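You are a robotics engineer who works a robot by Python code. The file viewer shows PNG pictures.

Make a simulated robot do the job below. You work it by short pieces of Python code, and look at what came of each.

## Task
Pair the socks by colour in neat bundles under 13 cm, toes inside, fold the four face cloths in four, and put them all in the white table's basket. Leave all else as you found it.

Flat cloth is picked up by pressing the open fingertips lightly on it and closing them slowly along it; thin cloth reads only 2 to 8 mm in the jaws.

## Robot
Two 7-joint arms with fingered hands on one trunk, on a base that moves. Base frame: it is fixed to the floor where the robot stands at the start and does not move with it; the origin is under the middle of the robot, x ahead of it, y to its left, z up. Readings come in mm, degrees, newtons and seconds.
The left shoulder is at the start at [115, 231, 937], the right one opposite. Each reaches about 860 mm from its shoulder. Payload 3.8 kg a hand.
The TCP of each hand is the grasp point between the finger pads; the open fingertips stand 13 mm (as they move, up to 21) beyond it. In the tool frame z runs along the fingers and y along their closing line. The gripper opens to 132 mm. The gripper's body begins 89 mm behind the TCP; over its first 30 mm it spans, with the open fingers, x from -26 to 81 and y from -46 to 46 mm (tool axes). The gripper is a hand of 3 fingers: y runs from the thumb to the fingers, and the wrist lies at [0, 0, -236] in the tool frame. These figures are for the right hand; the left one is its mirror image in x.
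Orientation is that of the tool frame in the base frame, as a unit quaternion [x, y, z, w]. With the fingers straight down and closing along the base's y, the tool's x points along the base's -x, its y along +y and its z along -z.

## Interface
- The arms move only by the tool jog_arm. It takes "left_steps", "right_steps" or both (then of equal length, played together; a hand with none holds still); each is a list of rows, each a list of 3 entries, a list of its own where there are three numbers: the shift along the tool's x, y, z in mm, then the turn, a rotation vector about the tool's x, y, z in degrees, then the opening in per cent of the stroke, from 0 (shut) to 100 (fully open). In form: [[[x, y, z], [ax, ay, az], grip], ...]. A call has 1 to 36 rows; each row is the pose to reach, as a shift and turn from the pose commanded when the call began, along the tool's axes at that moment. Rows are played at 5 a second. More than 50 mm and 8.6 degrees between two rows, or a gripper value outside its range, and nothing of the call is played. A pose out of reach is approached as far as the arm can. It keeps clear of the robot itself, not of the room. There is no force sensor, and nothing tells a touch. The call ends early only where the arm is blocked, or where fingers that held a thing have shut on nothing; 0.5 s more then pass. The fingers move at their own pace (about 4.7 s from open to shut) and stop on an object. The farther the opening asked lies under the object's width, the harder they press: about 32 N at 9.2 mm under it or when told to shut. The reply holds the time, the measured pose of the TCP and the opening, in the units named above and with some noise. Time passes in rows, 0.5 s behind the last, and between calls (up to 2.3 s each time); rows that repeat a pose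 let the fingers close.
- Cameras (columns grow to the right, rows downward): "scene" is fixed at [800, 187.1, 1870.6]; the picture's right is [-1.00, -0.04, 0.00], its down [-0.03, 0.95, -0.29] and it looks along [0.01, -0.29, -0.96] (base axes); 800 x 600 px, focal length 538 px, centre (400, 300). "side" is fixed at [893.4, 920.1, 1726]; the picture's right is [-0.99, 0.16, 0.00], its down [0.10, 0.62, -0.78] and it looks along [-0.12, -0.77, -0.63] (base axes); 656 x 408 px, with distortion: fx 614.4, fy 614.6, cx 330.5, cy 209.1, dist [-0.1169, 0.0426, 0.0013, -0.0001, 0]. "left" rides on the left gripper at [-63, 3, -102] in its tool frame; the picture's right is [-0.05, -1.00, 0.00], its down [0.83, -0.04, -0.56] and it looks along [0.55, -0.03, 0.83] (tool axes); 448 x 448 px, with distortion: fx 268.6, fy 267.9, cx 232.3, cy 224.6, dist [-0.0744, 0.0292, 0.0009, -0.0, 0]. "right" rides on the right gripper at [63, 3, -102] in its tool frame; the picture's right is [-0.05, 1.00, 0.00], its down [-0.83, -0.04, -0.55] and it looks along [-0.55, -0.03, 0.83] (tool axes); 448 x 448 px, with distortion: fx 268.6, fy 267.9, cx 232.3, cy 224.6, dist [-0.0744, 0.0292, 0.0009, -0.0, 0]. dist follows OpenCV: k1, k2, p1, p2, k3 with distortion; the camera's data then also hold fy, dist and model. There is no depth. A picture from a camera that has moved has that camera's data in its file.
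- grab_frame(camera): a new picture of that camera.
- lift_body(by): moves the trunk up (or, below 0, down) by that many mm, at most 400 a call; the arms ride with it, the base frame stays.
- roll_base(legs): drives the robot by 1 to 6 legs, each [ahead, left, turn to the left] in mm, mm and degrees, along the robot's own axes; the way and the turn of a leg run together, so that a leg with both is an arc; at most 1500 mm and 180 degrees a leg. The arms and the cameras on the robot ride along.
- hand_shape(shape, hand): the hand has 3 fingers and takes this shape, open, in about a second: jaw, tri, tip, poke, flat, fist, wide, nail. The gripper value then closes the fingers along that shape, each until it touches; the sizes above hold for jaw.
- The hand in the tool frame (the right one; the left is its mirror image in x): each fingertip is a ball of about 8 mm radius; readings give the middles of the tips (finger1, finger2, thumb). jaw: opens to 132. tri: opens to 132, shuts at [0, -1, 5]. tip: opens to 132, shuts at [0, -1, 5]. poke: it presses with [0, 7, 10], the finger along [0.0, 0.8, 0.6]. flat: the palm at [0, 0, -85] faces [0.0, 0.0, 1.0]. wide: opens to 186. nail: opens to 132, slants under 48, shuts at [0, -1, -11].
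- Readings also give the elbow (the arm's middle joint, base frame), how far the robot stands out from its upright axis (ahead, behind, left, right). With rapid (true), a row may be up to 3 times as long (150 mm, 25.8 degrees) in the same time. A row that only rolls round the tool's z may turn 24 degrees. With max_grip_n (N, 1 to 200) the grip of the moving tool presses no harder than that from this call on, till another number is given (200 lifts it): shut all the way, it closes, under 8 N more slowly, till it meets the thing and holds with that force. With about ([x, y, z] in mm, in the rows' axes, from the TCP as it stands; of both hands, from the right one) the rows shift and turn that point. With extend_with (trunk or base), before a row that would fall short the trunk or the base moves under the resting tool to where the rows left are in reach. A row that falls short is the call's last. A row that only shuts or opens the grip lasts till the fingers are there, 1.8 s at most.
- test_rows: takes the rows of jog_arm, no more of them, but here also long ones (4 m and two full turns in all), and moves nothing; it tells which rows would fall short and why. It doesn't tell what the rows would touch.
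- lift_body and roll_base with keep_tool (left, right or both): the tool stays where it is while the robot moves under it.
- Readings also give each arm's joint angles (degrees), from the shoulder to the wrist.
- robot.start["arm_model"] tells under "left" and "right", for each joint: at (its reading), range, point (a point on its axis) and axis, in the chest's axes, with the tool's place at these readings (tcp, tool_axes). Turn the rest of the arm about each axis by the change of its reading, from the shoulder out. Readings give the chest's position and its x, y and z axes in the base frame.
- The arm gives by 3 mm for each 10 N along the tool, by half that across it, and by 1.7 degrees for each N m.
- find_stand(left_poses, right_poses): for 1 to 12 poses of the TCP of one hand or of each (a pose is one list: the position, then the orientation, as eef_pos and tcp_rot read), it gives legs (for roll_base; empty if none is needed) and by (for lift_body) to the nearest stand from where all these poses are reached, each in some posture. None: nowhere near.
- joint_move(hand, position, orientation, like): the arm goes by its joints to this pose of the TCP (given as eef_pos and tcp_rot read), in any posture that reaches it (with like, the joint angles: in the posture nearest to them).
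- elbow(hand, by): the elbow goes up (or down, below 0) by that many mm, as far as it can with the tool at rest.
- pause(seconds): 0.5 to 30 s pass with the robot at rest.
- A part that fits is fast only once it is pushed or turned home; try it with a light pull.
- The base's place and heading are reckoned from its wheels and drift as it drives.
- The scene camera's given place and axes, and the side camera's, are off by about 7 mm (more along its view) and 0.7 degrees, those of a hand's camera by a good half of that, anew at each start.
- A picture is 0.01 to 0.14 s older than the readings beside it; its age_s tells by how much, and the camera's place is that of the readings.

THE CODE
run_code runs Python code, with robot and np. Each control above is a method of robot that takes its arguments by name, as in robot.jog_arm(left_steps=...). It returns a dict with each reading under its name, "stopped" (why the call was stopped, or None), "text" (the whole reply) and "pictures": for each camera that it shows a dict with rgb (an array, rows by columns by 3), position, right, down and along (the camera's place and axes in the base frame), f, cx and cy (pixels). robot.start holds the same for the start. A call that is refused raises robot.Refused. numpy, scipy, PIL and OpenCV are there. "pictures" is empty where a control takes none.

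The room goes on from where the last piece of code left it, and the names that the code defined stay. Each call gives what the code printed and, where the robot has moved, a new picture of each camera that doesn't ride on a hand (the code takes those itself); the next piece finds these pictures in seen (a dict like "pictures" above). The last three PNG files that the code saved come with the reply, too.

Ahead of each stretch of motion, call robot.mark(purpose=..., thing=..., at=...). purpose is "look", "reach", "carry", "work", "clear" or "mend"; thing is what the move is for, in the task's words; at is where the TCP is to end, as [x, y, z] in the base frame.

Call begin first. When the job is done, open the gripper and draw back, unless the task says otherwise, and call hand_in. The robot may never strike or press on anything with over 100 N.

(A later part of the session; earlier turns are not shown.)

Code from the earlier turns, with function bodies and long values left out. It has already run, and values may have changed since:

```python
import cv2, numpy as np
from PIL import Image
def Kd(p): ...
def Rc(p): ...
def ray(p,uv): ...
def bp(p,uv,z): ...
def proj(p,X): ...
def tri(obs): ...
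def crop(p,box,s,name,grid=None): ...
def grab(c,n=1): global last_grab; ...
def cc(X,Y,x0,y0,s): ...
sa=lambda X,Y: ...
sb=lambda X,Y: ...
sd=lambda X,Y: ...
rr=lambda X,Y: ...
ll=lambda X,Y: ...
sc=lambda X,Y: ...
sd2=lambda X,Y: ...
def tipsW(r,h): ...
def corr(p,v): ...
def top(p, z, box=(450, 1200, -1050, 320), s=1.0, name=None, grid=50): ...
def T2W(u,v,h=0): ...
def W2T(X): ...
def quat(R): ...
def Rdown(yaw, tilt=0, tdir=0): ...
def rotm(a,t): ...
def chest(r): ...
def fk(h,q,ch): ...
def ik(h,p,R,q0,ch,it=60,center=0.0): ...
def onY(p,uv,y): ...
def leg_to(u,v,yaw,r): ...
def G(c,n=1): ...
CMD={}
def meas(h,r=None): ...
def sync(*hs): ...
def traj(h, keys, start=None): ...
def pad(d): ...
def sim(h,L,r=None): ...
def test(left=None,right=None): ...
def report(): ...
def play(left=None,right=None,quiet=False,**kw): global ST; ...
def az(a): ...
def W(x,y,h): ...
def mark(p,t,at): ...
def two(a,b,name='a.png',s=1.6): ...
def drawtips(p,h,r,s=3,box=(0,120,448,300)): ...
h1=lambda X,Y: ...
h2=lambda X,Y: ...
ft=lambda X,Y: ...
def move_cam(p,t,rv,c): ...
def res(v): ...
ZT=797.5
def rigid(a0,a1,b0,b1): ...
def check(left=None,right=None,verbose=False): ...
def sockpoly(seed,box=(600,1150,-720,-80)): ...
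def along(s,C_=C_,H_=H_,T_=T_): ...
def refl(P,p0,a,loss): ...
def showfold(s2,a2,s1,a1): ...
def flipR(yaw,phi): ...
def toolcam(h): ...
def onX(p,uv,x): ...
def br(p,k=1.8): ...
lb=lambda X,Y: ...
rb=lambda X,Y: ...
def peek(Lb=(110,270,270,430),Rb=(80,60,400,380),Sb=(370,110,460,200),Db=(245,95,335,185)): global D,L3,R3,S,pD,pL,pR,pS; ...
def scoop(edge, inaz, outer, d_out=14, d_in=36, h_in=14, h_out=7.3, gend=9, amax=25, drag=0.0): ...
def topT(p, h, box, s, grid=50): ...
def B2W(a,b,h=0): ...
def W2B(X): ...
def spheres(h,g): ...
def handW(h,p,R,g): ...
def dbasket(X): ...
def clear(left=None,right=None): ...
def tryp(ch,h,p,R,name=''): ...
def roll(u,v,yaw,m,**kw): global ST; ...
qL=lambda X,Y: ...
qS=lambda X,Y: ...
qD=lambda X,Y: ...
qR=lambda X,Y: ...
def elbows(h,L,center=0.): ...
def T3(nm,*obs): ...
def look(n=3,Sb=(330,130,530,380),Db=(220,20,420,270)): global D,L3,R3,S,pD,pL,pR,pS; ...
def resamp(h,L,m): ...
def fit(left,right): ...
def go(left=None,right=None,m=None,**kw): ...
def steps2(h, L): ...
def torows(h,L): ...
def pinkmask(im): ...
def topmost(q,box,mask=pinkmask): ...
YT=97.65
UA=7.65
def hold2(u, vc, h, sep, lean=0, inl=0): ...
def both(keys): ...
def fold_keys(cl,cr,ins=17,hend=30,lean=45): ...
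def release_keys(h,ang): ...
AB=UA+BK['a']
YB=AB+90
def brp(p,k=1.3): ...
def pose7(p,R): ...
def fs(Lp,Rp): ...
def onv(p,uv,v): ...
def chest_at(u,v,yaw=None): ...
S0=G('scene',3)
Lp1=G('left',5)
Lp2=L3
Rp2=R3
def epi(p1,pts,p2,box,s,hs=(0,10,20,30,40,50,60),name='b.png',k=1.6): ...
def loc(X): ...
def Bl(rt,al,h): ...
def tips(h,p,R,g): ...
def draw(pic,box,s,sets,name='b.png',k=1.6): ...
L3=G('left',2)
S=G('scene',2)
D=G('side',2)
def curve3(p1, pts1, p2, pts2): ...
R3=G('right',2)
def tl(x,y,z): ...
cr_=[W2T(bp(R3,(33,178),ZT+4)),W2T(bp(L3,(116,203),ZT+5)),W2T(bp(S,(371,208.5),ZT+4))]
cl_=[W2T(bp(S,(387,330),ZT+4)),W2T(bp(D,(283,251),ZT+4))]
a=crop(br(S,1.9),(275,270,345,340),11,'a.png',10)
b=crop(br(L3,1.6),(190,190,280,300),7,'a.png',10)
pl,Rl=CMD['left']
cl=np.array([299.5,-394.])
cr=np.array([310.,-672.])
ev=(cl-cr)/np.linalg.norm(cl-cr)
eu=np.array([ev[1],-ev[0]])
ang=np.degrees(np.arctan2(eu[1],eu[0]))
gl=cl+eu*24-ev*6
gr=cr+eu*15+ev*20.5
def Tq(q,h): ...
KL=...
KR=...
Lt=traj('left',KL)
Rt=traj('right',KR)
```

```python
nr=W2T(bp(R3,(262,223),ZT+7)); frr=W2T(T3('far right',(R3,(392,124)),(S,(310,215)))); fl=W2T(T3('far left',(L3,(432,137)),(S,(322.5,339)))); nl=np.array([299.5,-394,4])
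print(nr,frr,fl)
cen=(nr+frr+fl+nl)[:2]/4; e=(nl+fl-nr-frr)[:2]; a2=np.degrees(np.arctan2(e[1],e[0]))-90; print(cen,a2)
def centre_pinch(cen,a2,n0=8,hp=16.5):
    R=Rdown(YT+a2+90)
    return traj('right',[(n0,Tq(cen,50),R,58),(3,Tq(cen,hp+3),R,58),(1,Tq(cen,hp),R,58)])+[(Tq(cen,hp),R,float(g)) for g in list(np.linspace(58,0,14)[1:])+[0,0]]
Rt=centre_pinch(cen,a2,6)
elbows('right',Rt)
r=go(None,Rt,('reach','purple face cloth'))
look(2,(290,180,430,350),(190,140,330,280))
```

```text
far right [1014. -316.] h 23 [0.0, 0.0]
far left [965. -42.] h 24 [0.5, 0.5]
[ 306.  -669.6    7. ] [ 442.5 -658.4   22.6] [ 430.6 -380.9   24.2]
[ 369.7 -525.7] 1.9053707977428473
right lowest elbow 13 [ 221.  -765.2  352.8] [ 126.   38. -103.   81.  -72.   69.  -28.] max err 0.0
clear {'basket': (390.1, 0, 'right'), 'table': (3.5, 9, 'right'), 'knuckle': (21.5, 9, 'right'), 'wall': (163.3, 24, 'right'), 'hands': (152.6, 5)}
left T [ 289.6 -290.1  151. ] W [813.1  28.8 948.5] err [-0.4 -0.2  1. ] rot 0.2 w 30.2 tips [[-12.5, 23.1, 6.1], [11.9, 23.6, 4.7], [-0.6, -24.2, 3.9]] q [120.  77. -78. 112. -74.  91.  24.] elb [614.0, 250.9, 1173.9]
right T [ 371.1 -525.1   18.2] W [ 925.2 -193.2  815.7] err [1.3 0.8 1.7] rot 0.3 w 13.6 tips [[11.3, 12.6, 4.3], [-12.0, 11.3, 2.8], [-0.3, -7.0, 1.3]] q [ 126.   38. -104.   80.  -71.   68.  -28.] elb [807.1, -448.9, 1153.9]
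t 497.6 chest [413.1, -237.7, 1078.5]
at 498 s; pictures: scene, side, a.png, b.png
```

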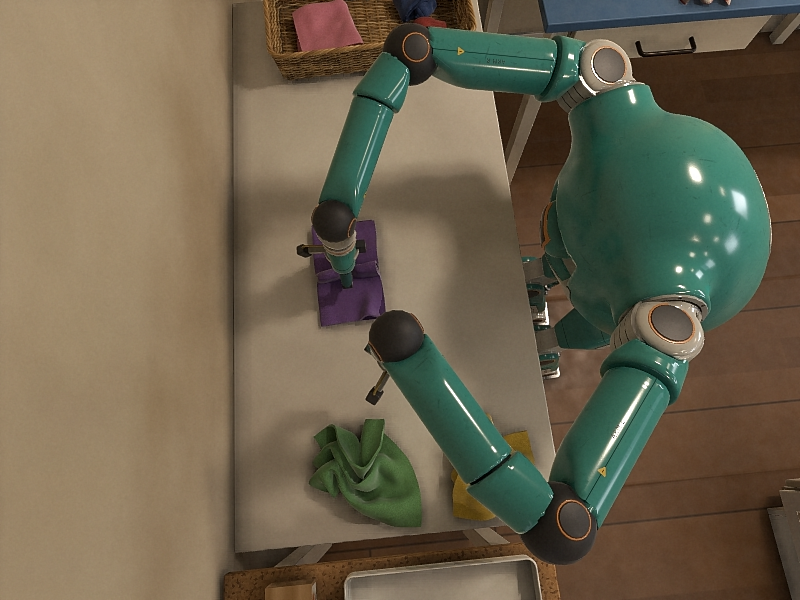

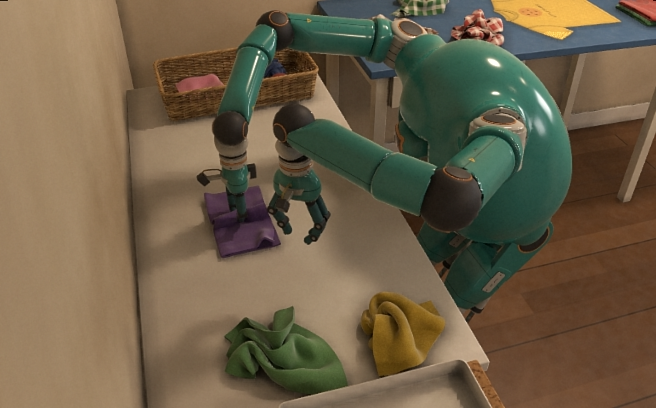

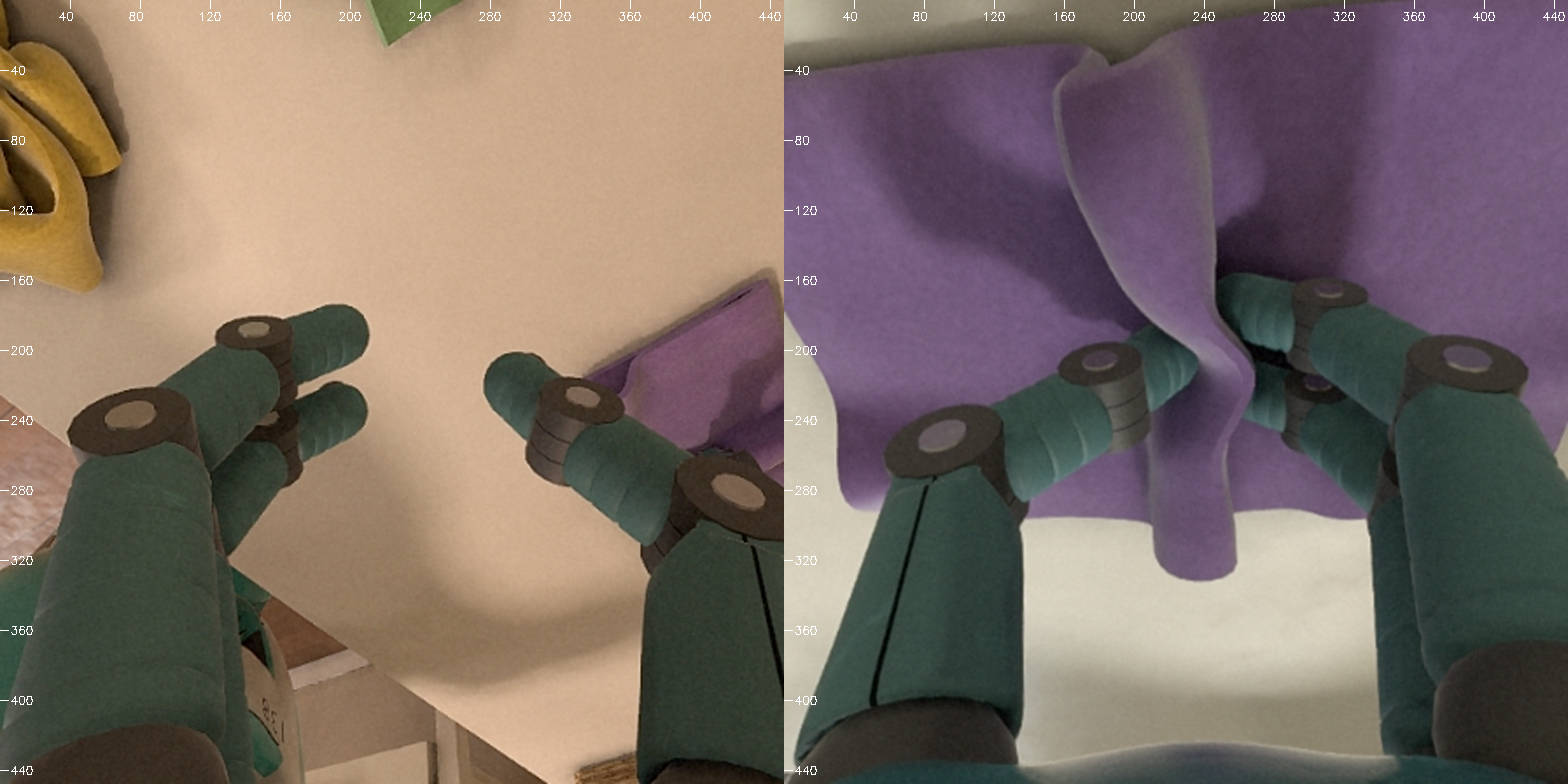

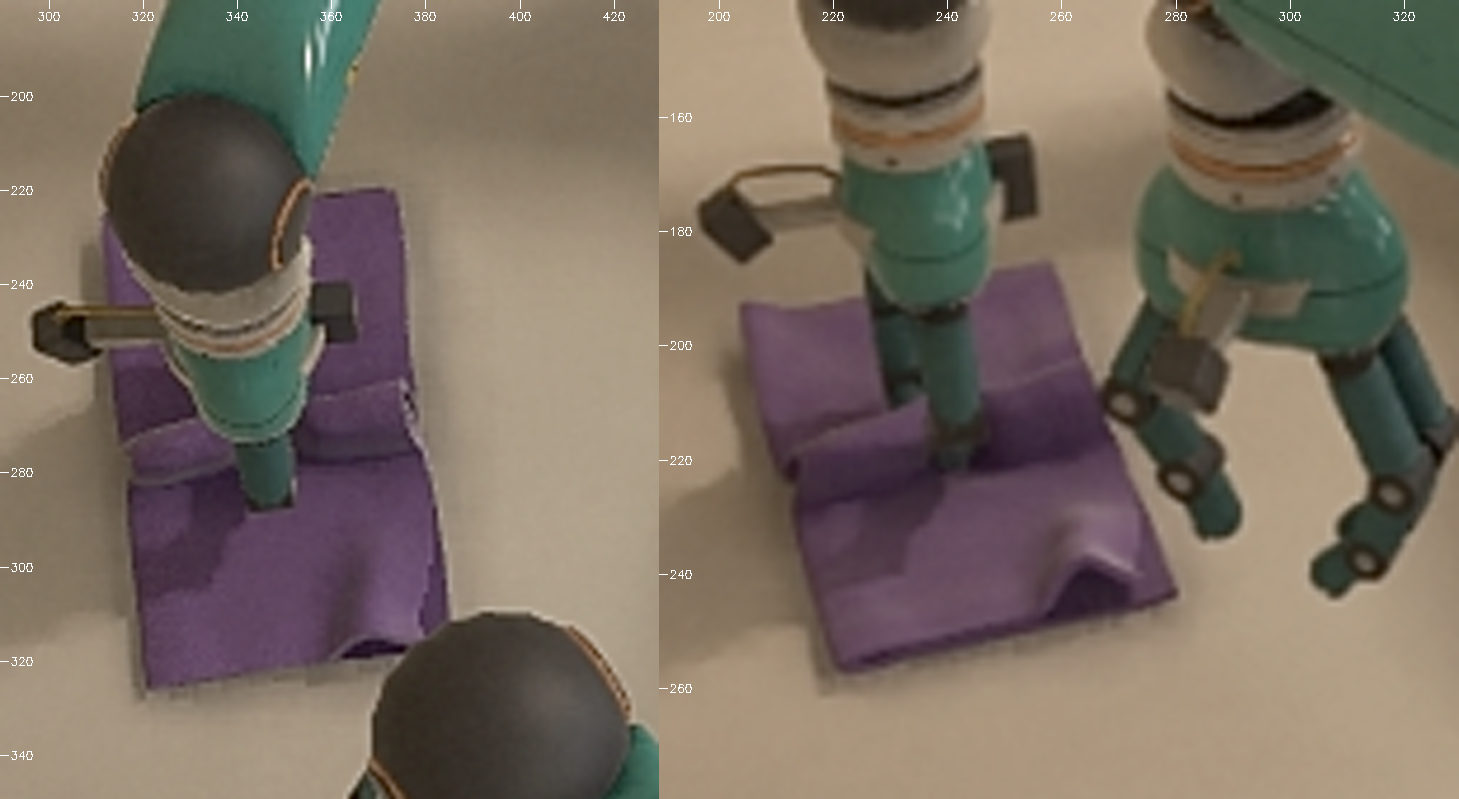

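```python
p0,R0=CMD['right']; t0=W2T(p0)
Rt=traj('right',[(3,T2W(t0[0],t0[1],70),R0,0),(4,T2W(t0[0],t0[1]-4,175),R0,0),(4,T2W(t0[0],t0[1]-70,255),Rdown(170),0),(7,T2W(385,-860,275),Rdown(135,16,AB),0)])
elbows('right',Rt)
r=go(None,Rt,('carry','purple face cloth'))
look(1,(260,0,420,160),(150,0,310,160))
```

```text
right lowest elbow 0 [ 218.6 -765.1  362.6] [ 127.   38. -103.   81.  -70.   69.  -28.] max err 0.0
clear {'basket': (216.3, 17, 'right'), 'table': (16.7, 0, 'right'), 'knuckle': (34.7, 0, 'right'), 'wall': (163.3, 6, 'right'), 'hands': (148.8, 5)}
left T [ 289.8 -290.   150.9] W [813.3  29.  948.4] err [-0.2  0.   0.9] rot 0.2 w 30.2 tips [[-12.5, 23.1, 6.1], [11.9, 23.6, 4.7], [-0.6, -24.2, 3.9]] q [121.  77. -78. 112. -74.  91.  24.] elb [614.1, 251.2, 1173.2]
right T [ 384.7 -860.5  275.2] W [ 983.3 -523.8 1072.7] err [-0.3 -0.5  0.2] rot 0.1 w 12.0 tips [[11.8, 10.1, 2.3], [-11.9, 9.6, 3.4], [-0.3, -7.0, 1.3]] q [ 150.   88. -106.   89.  -72.   85.   -8.] elb [670.0, -688.9, 1237.0]
t 501.7 chest [413.7, -237.5, 1077.6]
at 502 s; pictures: scene, side, a.png, b.png
```

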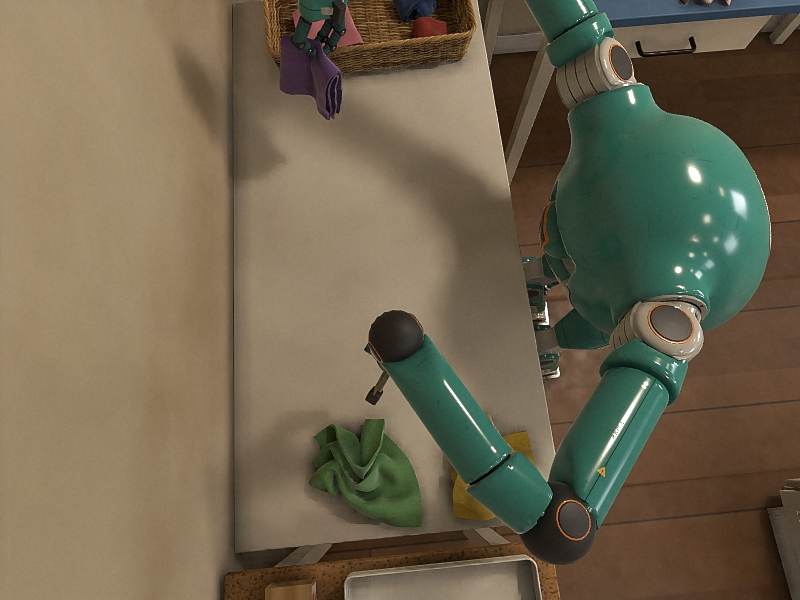

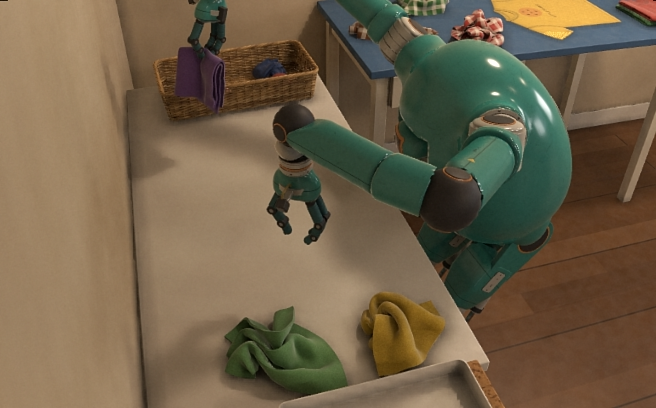

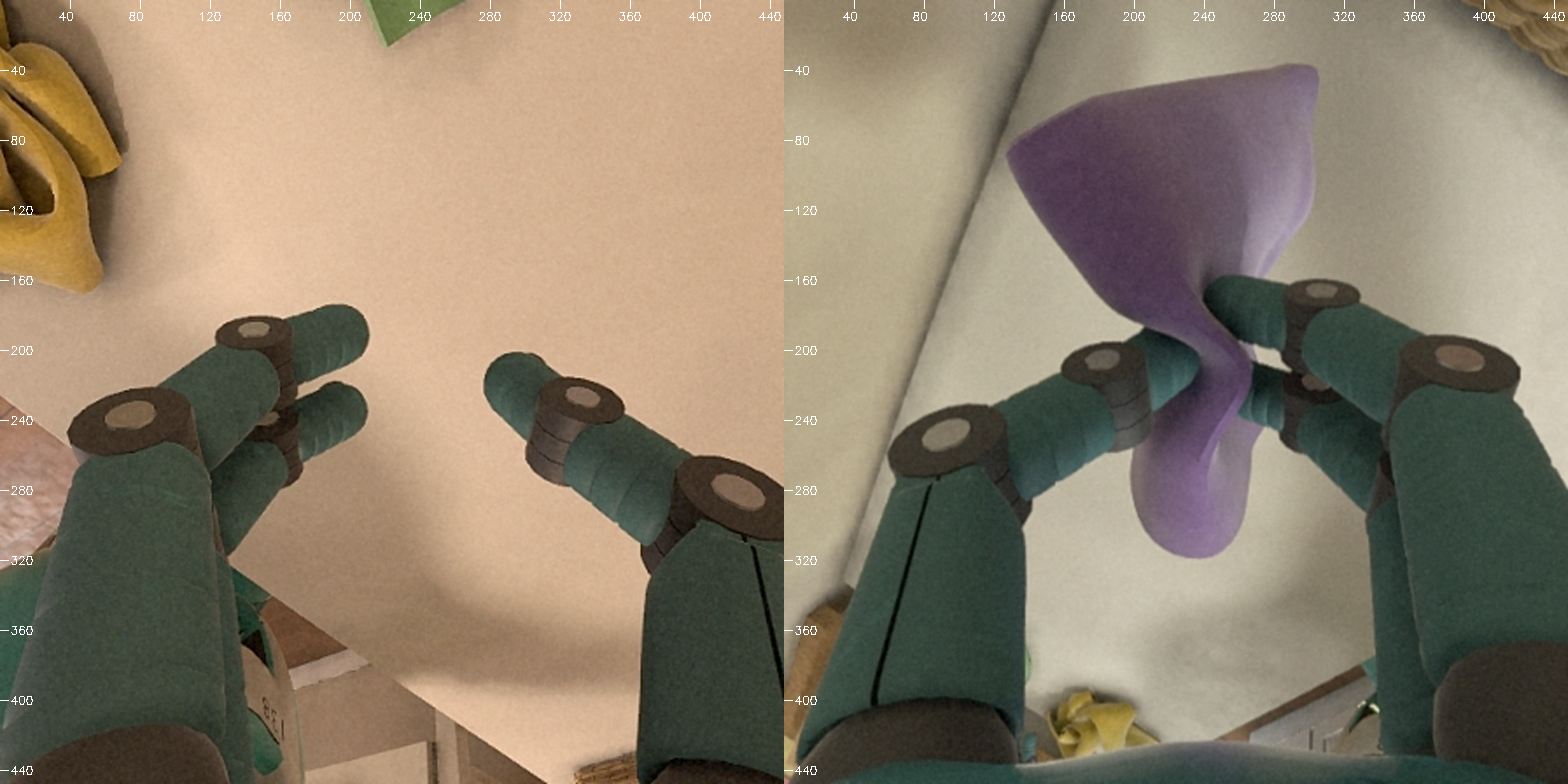

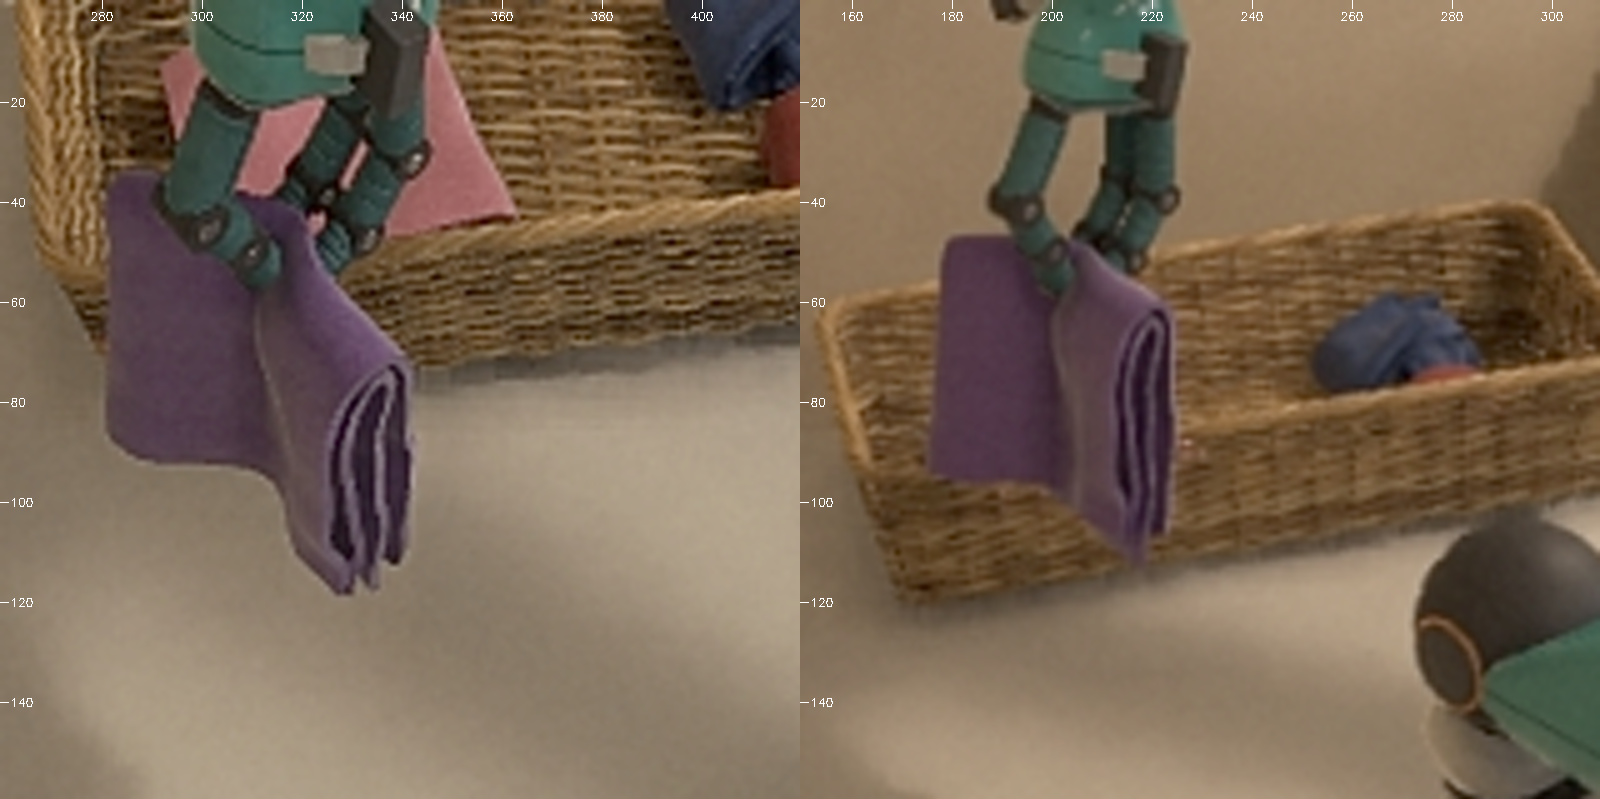

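```python
def lay_in(dh,da=0,dy=0,db=0):
    return [(7,B2W(146+da,4+db,240+dh*.6),Rdown(YB+dy,36,AB),0),(4,B2W(146+da,4+db,152+dh),Rdown(YB-8+dy,38,AB),0),(2,B2W(124+da,4+db,122+dh),Rdown(YB-8+dy,40,AB),0),(2,B2W(96+da,4+db,92+dh),Rdown(YB-6+dy,43,AB),0),(2,B2W(72+da,4+db,58+dh),Rdown(YB-4+dy,46,AB),0),(3,B2W(56+da,4+db,34+dh),Rdown(YB-2+dy,48,AB),0)]
Rt=traj('right',lay_in(17,0,-3))
elbows('right',Rt)
r=go(None,Rt,('carry','purple face cloth'))
look(2,(270,0,400,80),(150,30,280,130))
```

```text
right lowest elbow 19 [  -89.4 -1052.5   350.8] [ 127.  118. -134.   86.  -27.   19.  -51.] max err 0.0
resampled 20 -> 23
clear {'basket': (36.7, 22, 'right'), 'table': (31.5, 22, 'right'), 'knuckle': (31.6, 22, 'right'), 'wall': (175.7, 7, 'right'), 'hands': (504.5, 0)}
left T [ 289.7 -290.1  150.8] W [813.2  28.8 948.3] err [-0.3 -0.2  0.8] rot 0.2 w 30.2 tips [[-12.5, 23.1, 6.1], [11.9, 23.6, 4.7], [-0.6, -24.2, 3.9]] q [120.  77. -78. 112. -74.  91.  24.] elb [614.2, 251.1, 1174.0]
right T [  330.6 -1142.7    51.5] W [ 967.3 -810.7  849. ] err [-0.2 -0.   0.5] rot 0.3 w 10.4 tips [[12.1, 9.6, 3.1], [-12.2, 8.7, 3.7], [-0.3, -7.0, 1.3]] q [ 121.  118. -130.   87.  -23.   18.  -53.] elb [542.0, -776.1, 1153.9]
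t 509.6 chest [413.1, -237.6, 1078.9]
at 510 s; pictures: scene, side, a.png
```

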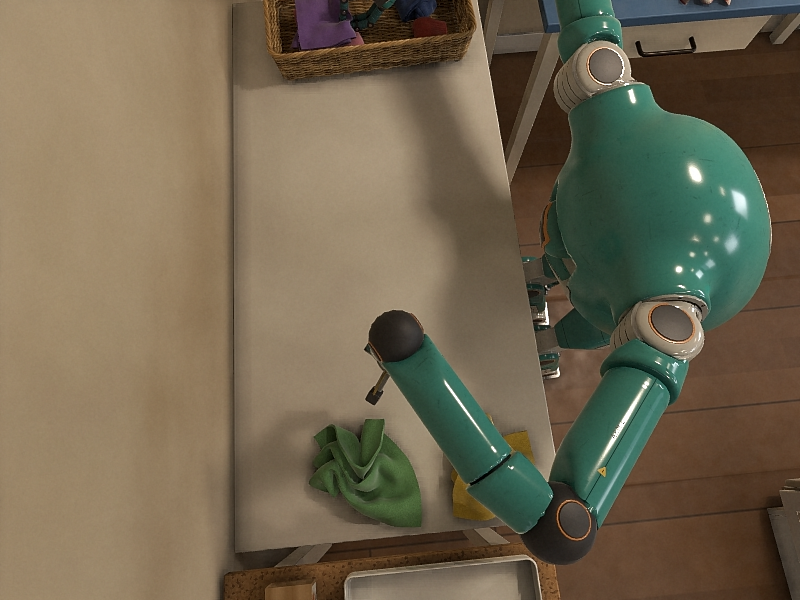

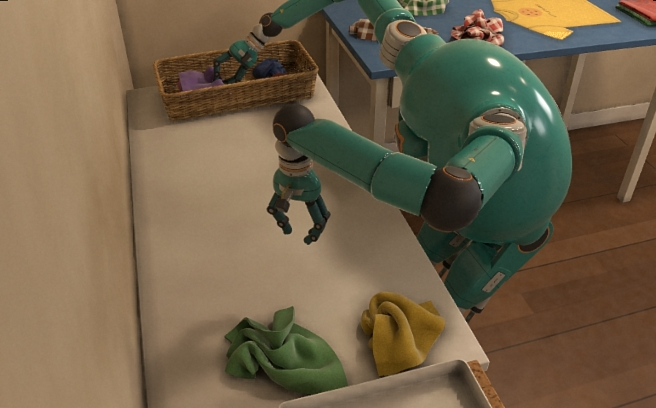

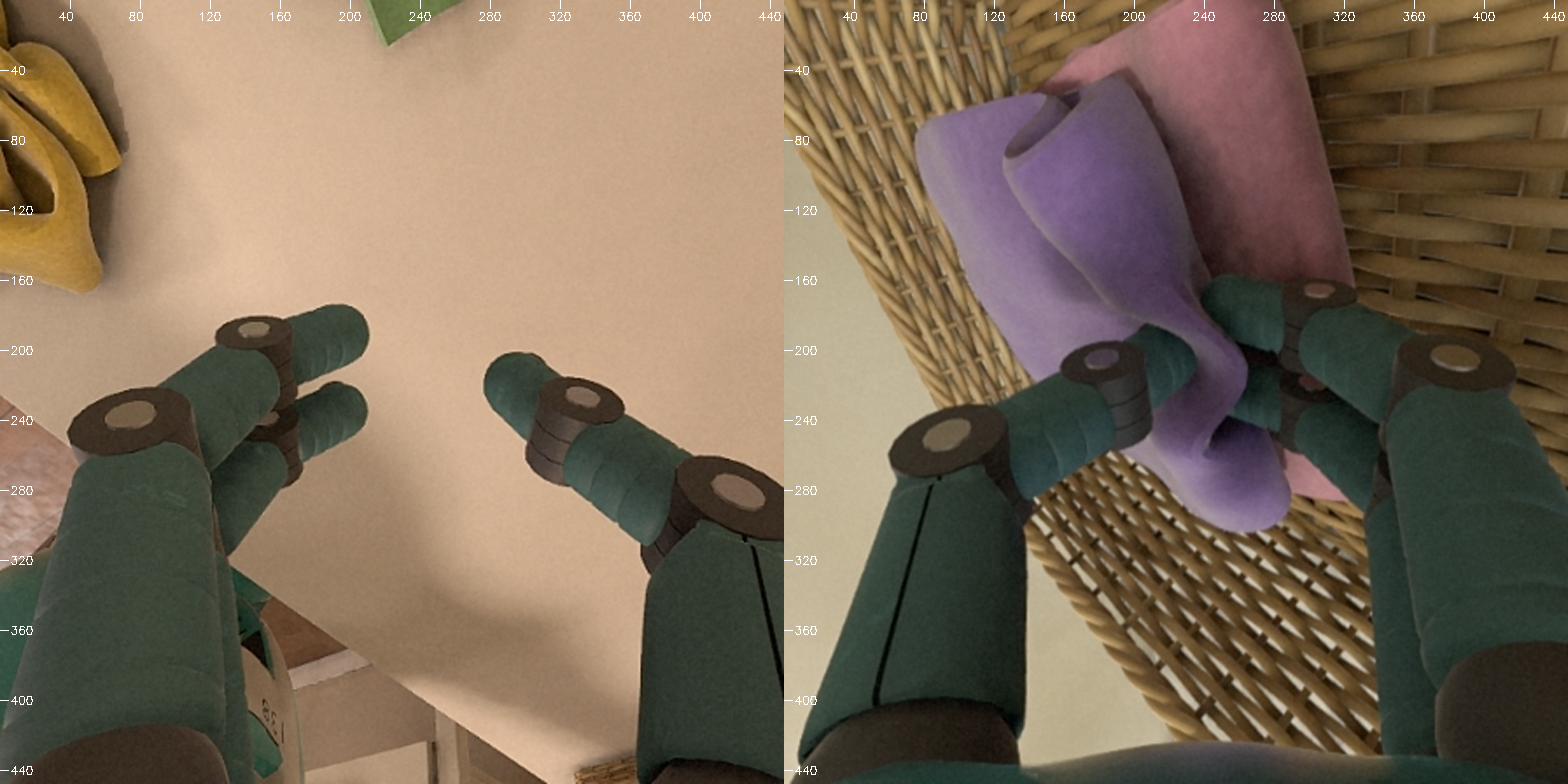

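```python
S=G('scene',4);D=G('side',4)
a=crop(br(S,1.9),(275,0,395,70),10,'c.png',10); b=crop(br(D,1.9),(160,45,260,110),12,'c.png',10); Image.fromarray(np.vstack([a,b])).save('c.png')
```

```text
at 510 s; pictures: c.png
```

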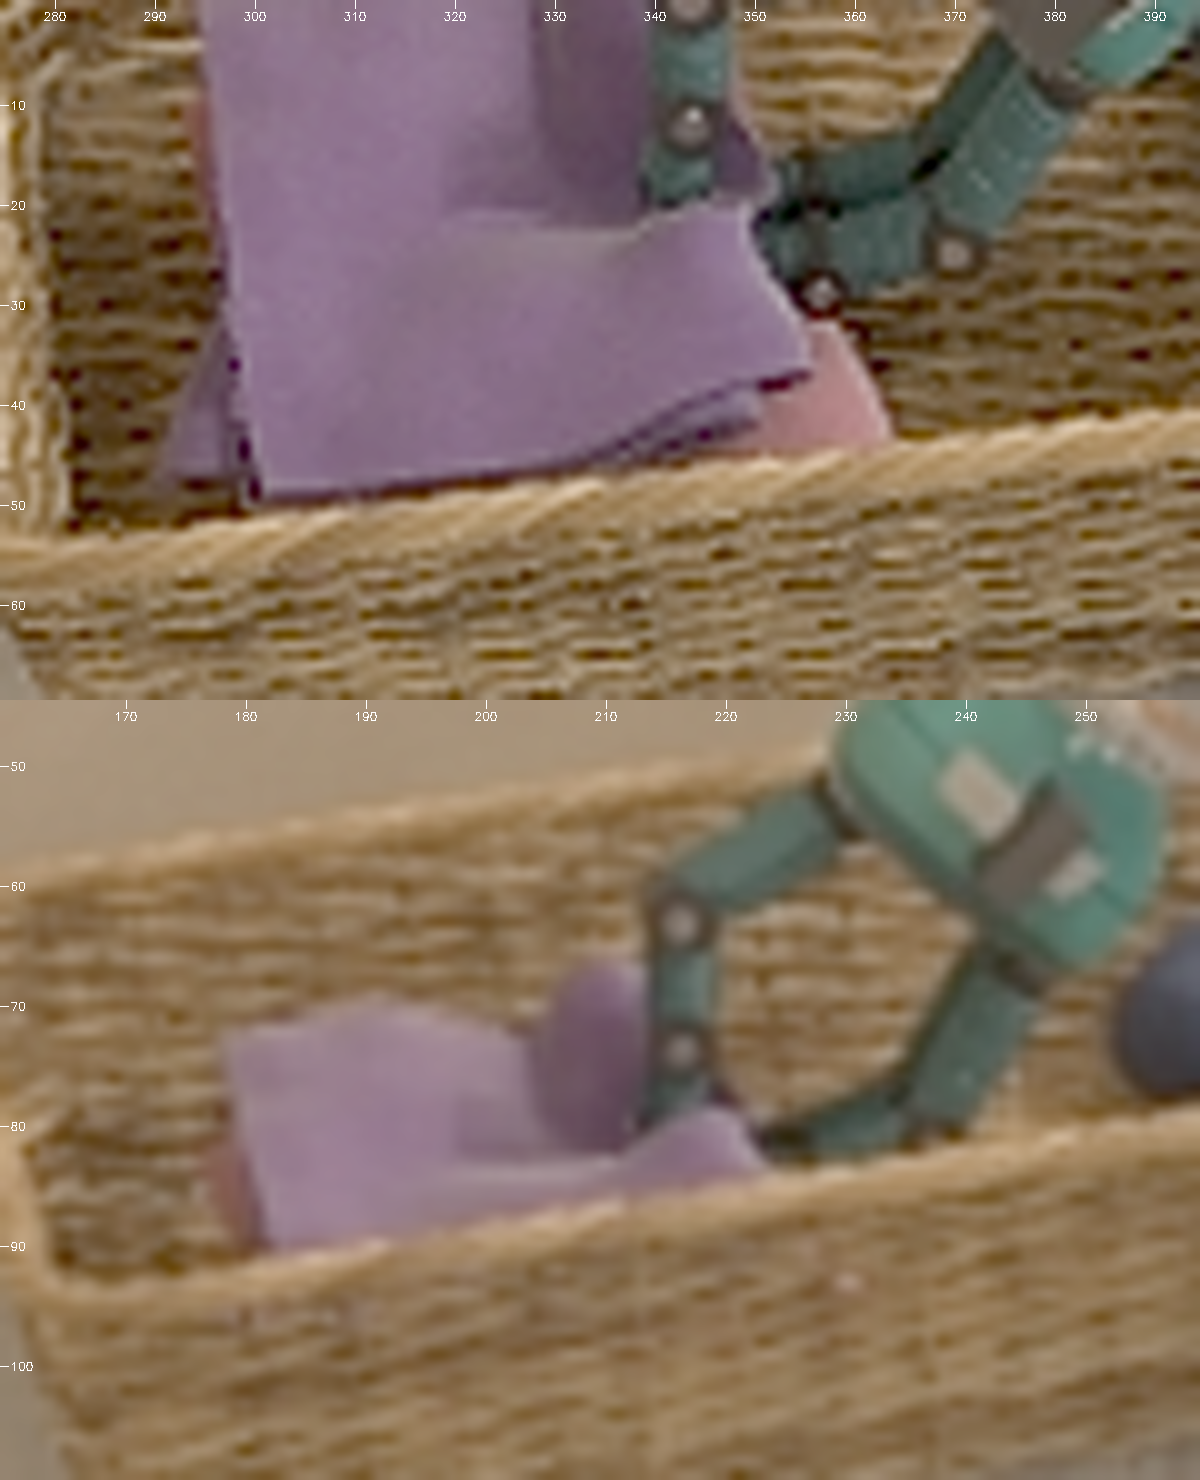

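```python
def rel_in(dh,da=0,dy=0,db=0):
    return [(4,B2W(50+da,4+db,38+dh),Rdown(YB-2+dy,48,AB),20),(3,B2W(26+da,4+db,48+dh),Rdown(YB-2+dy,46,AB),30),(2,B2W(8+da,4+db,85+dh),Rdown(YB-2+dy,36,AB),34)]
Rt=traj('right',rel_in(17,0,-3)+[(4,B2W(-45,45,205),Rdown(YB-2,8,AB),34)])
elbows('right',Rt)
r=go(None,Rt,('clear','purple face cloth'))
look(3,(255,0,475,90),(140,0,320,130))
crop(br(R3,1.3),(0,0,448,260),3.4,'c.png',20);
```

```text
right lowest elbow 0 [  -87.5 -1051.9   355.7] [ 121.  118. -130.   87.  -23.   18.  -54.] max err 0.0
clear {'basket': (36.9, 0, 'right'), 'table': (29.6, 3, 'right'), 'knuckle': (30.9, 3, 'right'), 'wall': (268.9, 2, 'right'), 'hands': (714.1, 12)}
left T [ 289.7 -290.4  150.8] W [813.3  28.6 948.3] err [-0.2 -0.4  0.8] rot 0.2 w 30.2 tips [[-12.5, 23.1, 6.1], [11.9, 23.6, 4.7], [-0.6, -24.2, 3.9]] q [120.  77. -78. 112. -74.  91.  24.] elb [614.2, 251.1, 1174.0]
right T [  227.7 -1106.4   204.9] W [ 860.5 -788.4 1002.4] err [-0.3 -0.5 -0.1] rot 0.4 w 33.0 tips [[11.9, 25.5, 5.8], [-12.2, 24.7, 5.1], [-0.6, -25.9, 4.1]] q [ 95. 120. -66.  85. -69.  89.  -8.] elb [533.0, -766.9, 1191.9]
t 512.6 chest [413.2, -237.7, 1078.8]
at 513 s; pictures: scene, side, a.png, c.png
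```

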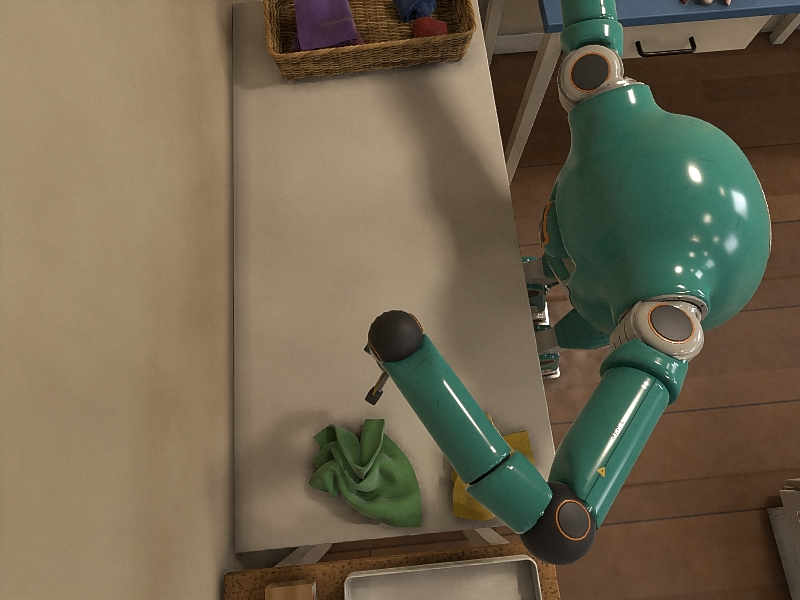

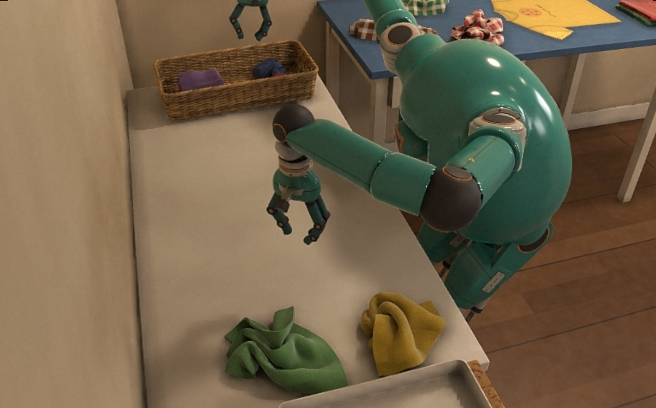

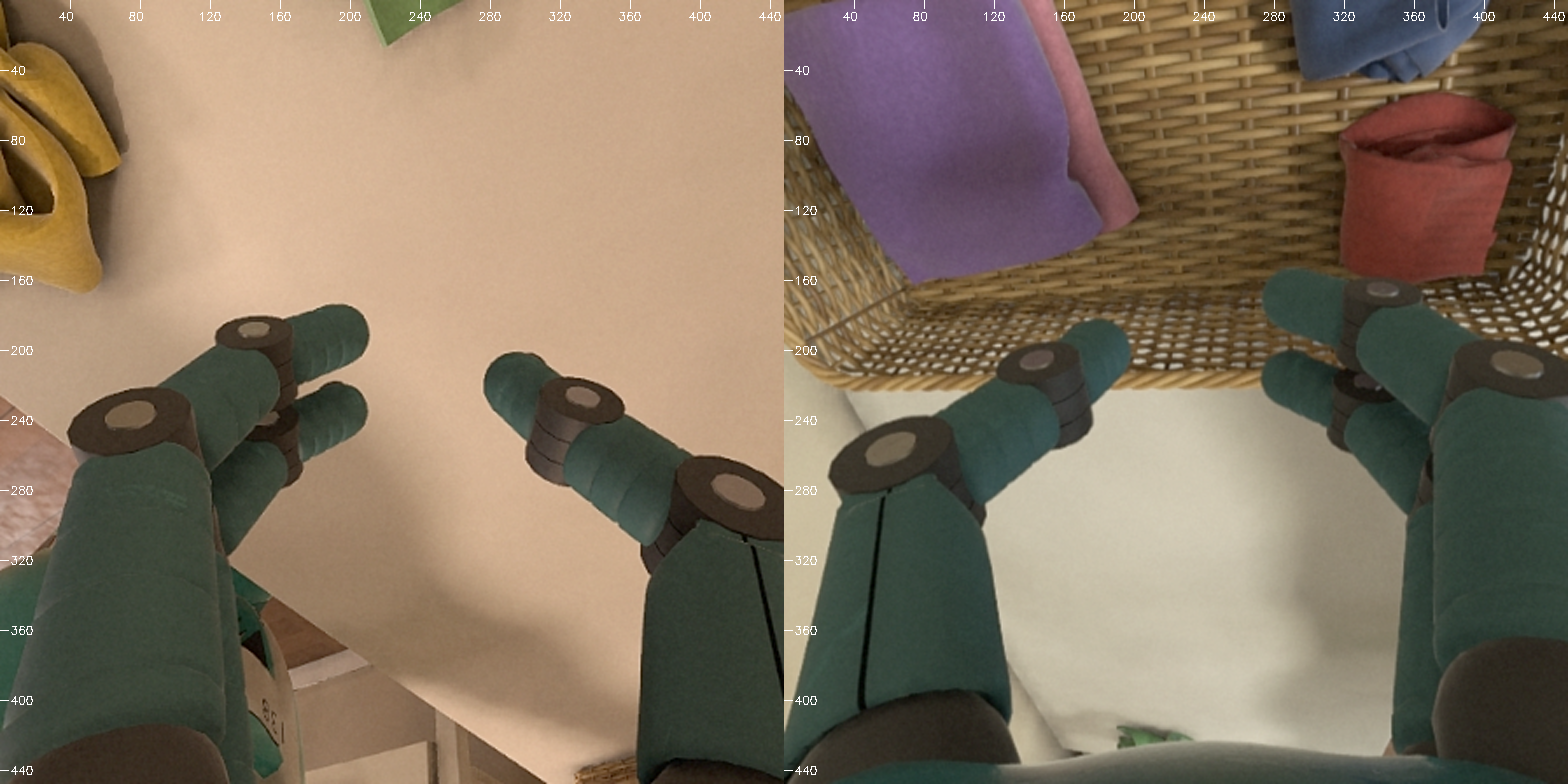

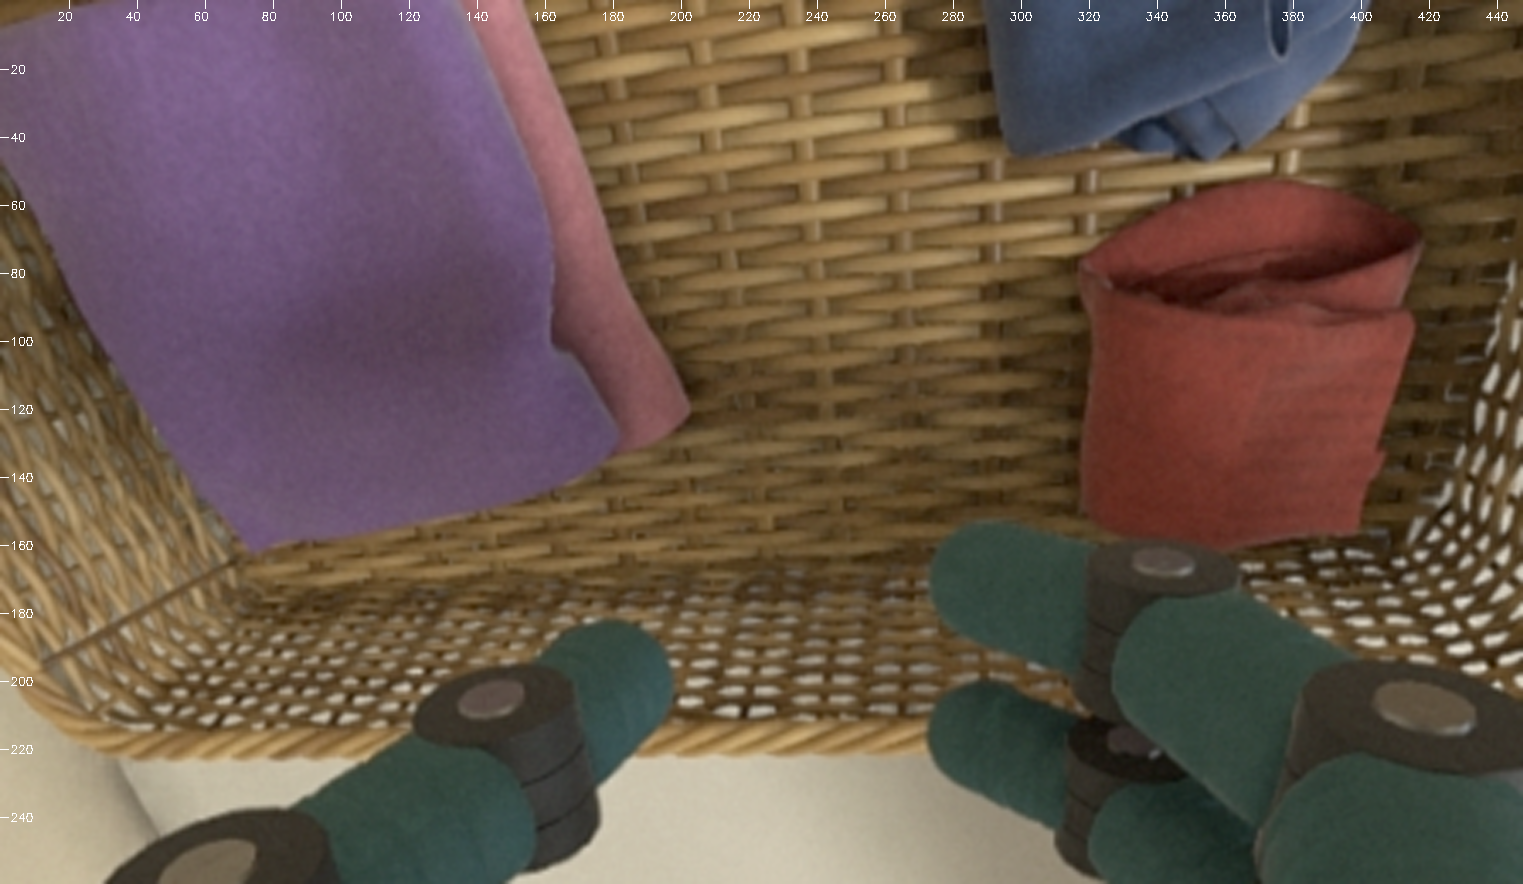

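```python
Rb1=R3
for nm,r_,s_ in [('far left',(74,162),(301,49)),('near left',(181,132),(358,39)),('pink near left',(202,120),(363,44))]:
    print(W2B(T3(nm,(R3,r_),(S,s_))))
D0=G('side',5)
a=crop(br(S0,1.6),(300,405,430,535),7,'a.png',10); b=crop(br(D0,1.6),(215,285,355,400),910/115,'a.png',10); Image.fromarray(np.hstack([a[:909],b[:909]])).save('a.png')
a=crop(br(Lp1,1.4),(195,0,425,110),5,'b.png',10); b=crop(br(Lp2,1.5),(0,0,230,260),5,'b.png',10); Image.fromarray(np.vstack([a,b])).save('b.png')
crop(br(Rp2,1.4),(215,280,365,400),7,'c.png',10);
```

```text
far left [1063. -723.] h 53 [2.4, 2.4]
[165.2  73.7  53.3]
near left [ 936. -766.] h 45 [0.5, 0.5]
[32.4 53.1 44.6]
pink near left [ 923. -774.] h 20 [2.4, 2.4]
[18.6 47.7 19.8]
at 513 s; pictures: b.png, c.png
```

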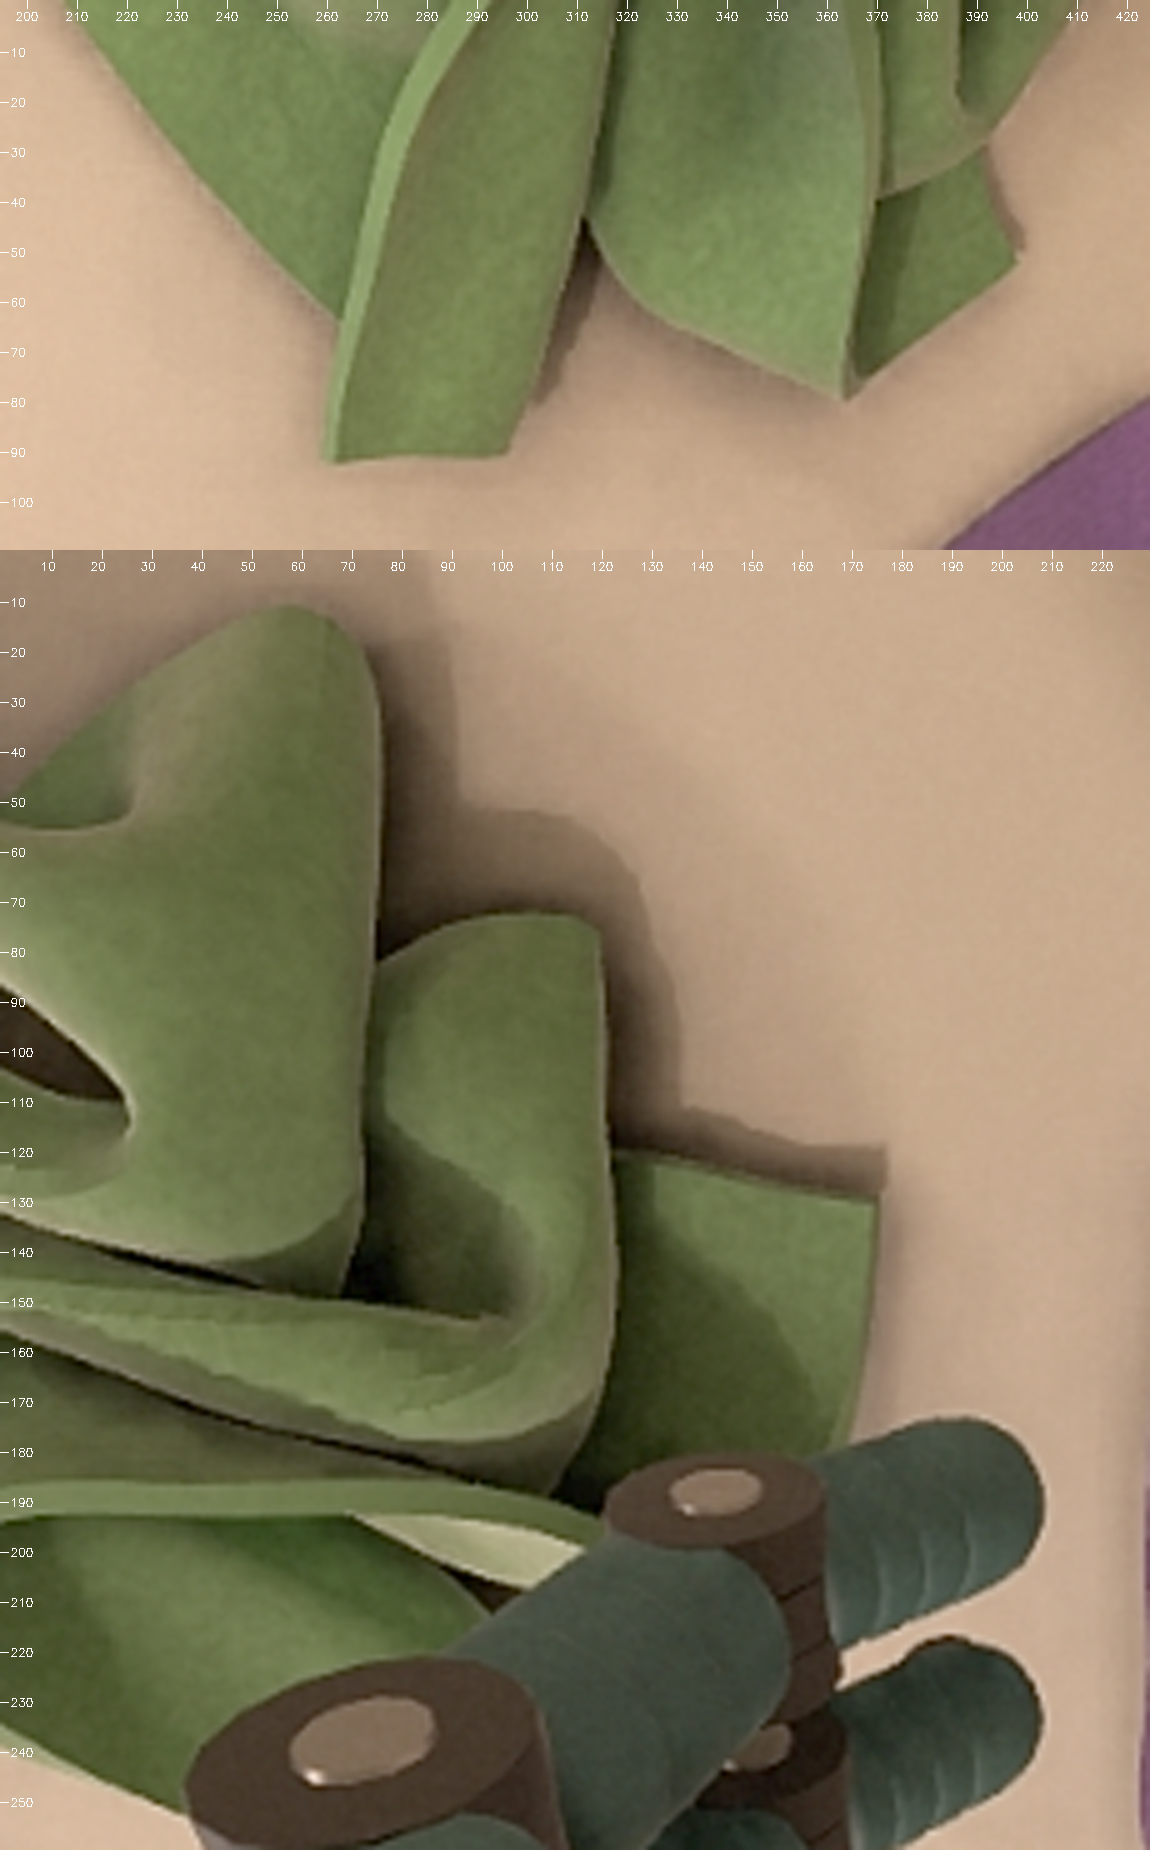

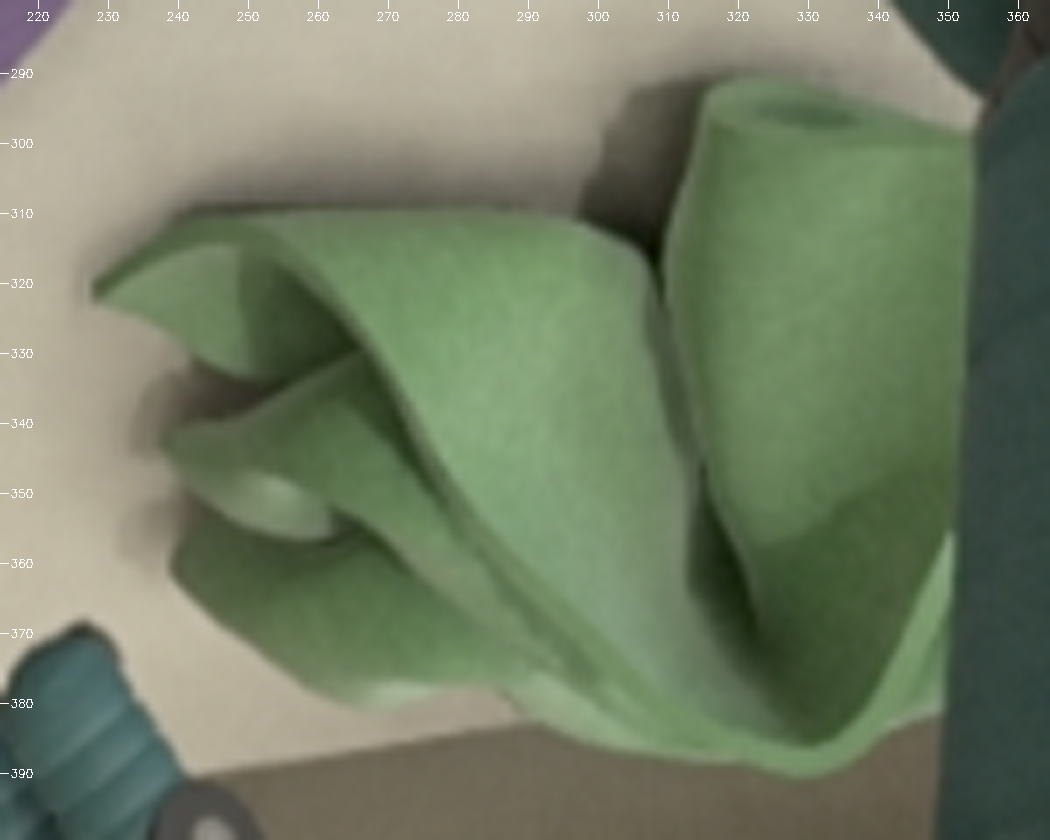

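```python
a=crop(br(S0,1.4),(200,400,600,600),4,'a.png',20)
b=crop(br(D0,1.4),(200,280,540,408),4.7,'b.png',20)
print(W2T(T3('G2',(Lp1,(261,92)),(S0,(384.5,419.5)),(L3,(222,26)))))
print(W2T(T3('Gfold',(Lp1,(296,90)),(S0,(365.5,419.5)),(Rp2,(316,294)))))
print(W2T(bp(S0,(421.5,526.5),ZT+4)))
```

```text
G2 [837. 108.] h 30 [2.2, 5.4, 3.2]
[ 324.1 -214.4   30.2]
Gfold [873. 109.] h 12 [4.7, 3.5, 2.6]
[ 359.4 -218.6   12.1]
[269.4 -12.8   4. ]
at 513 s; pictures: a.png, b.png
```

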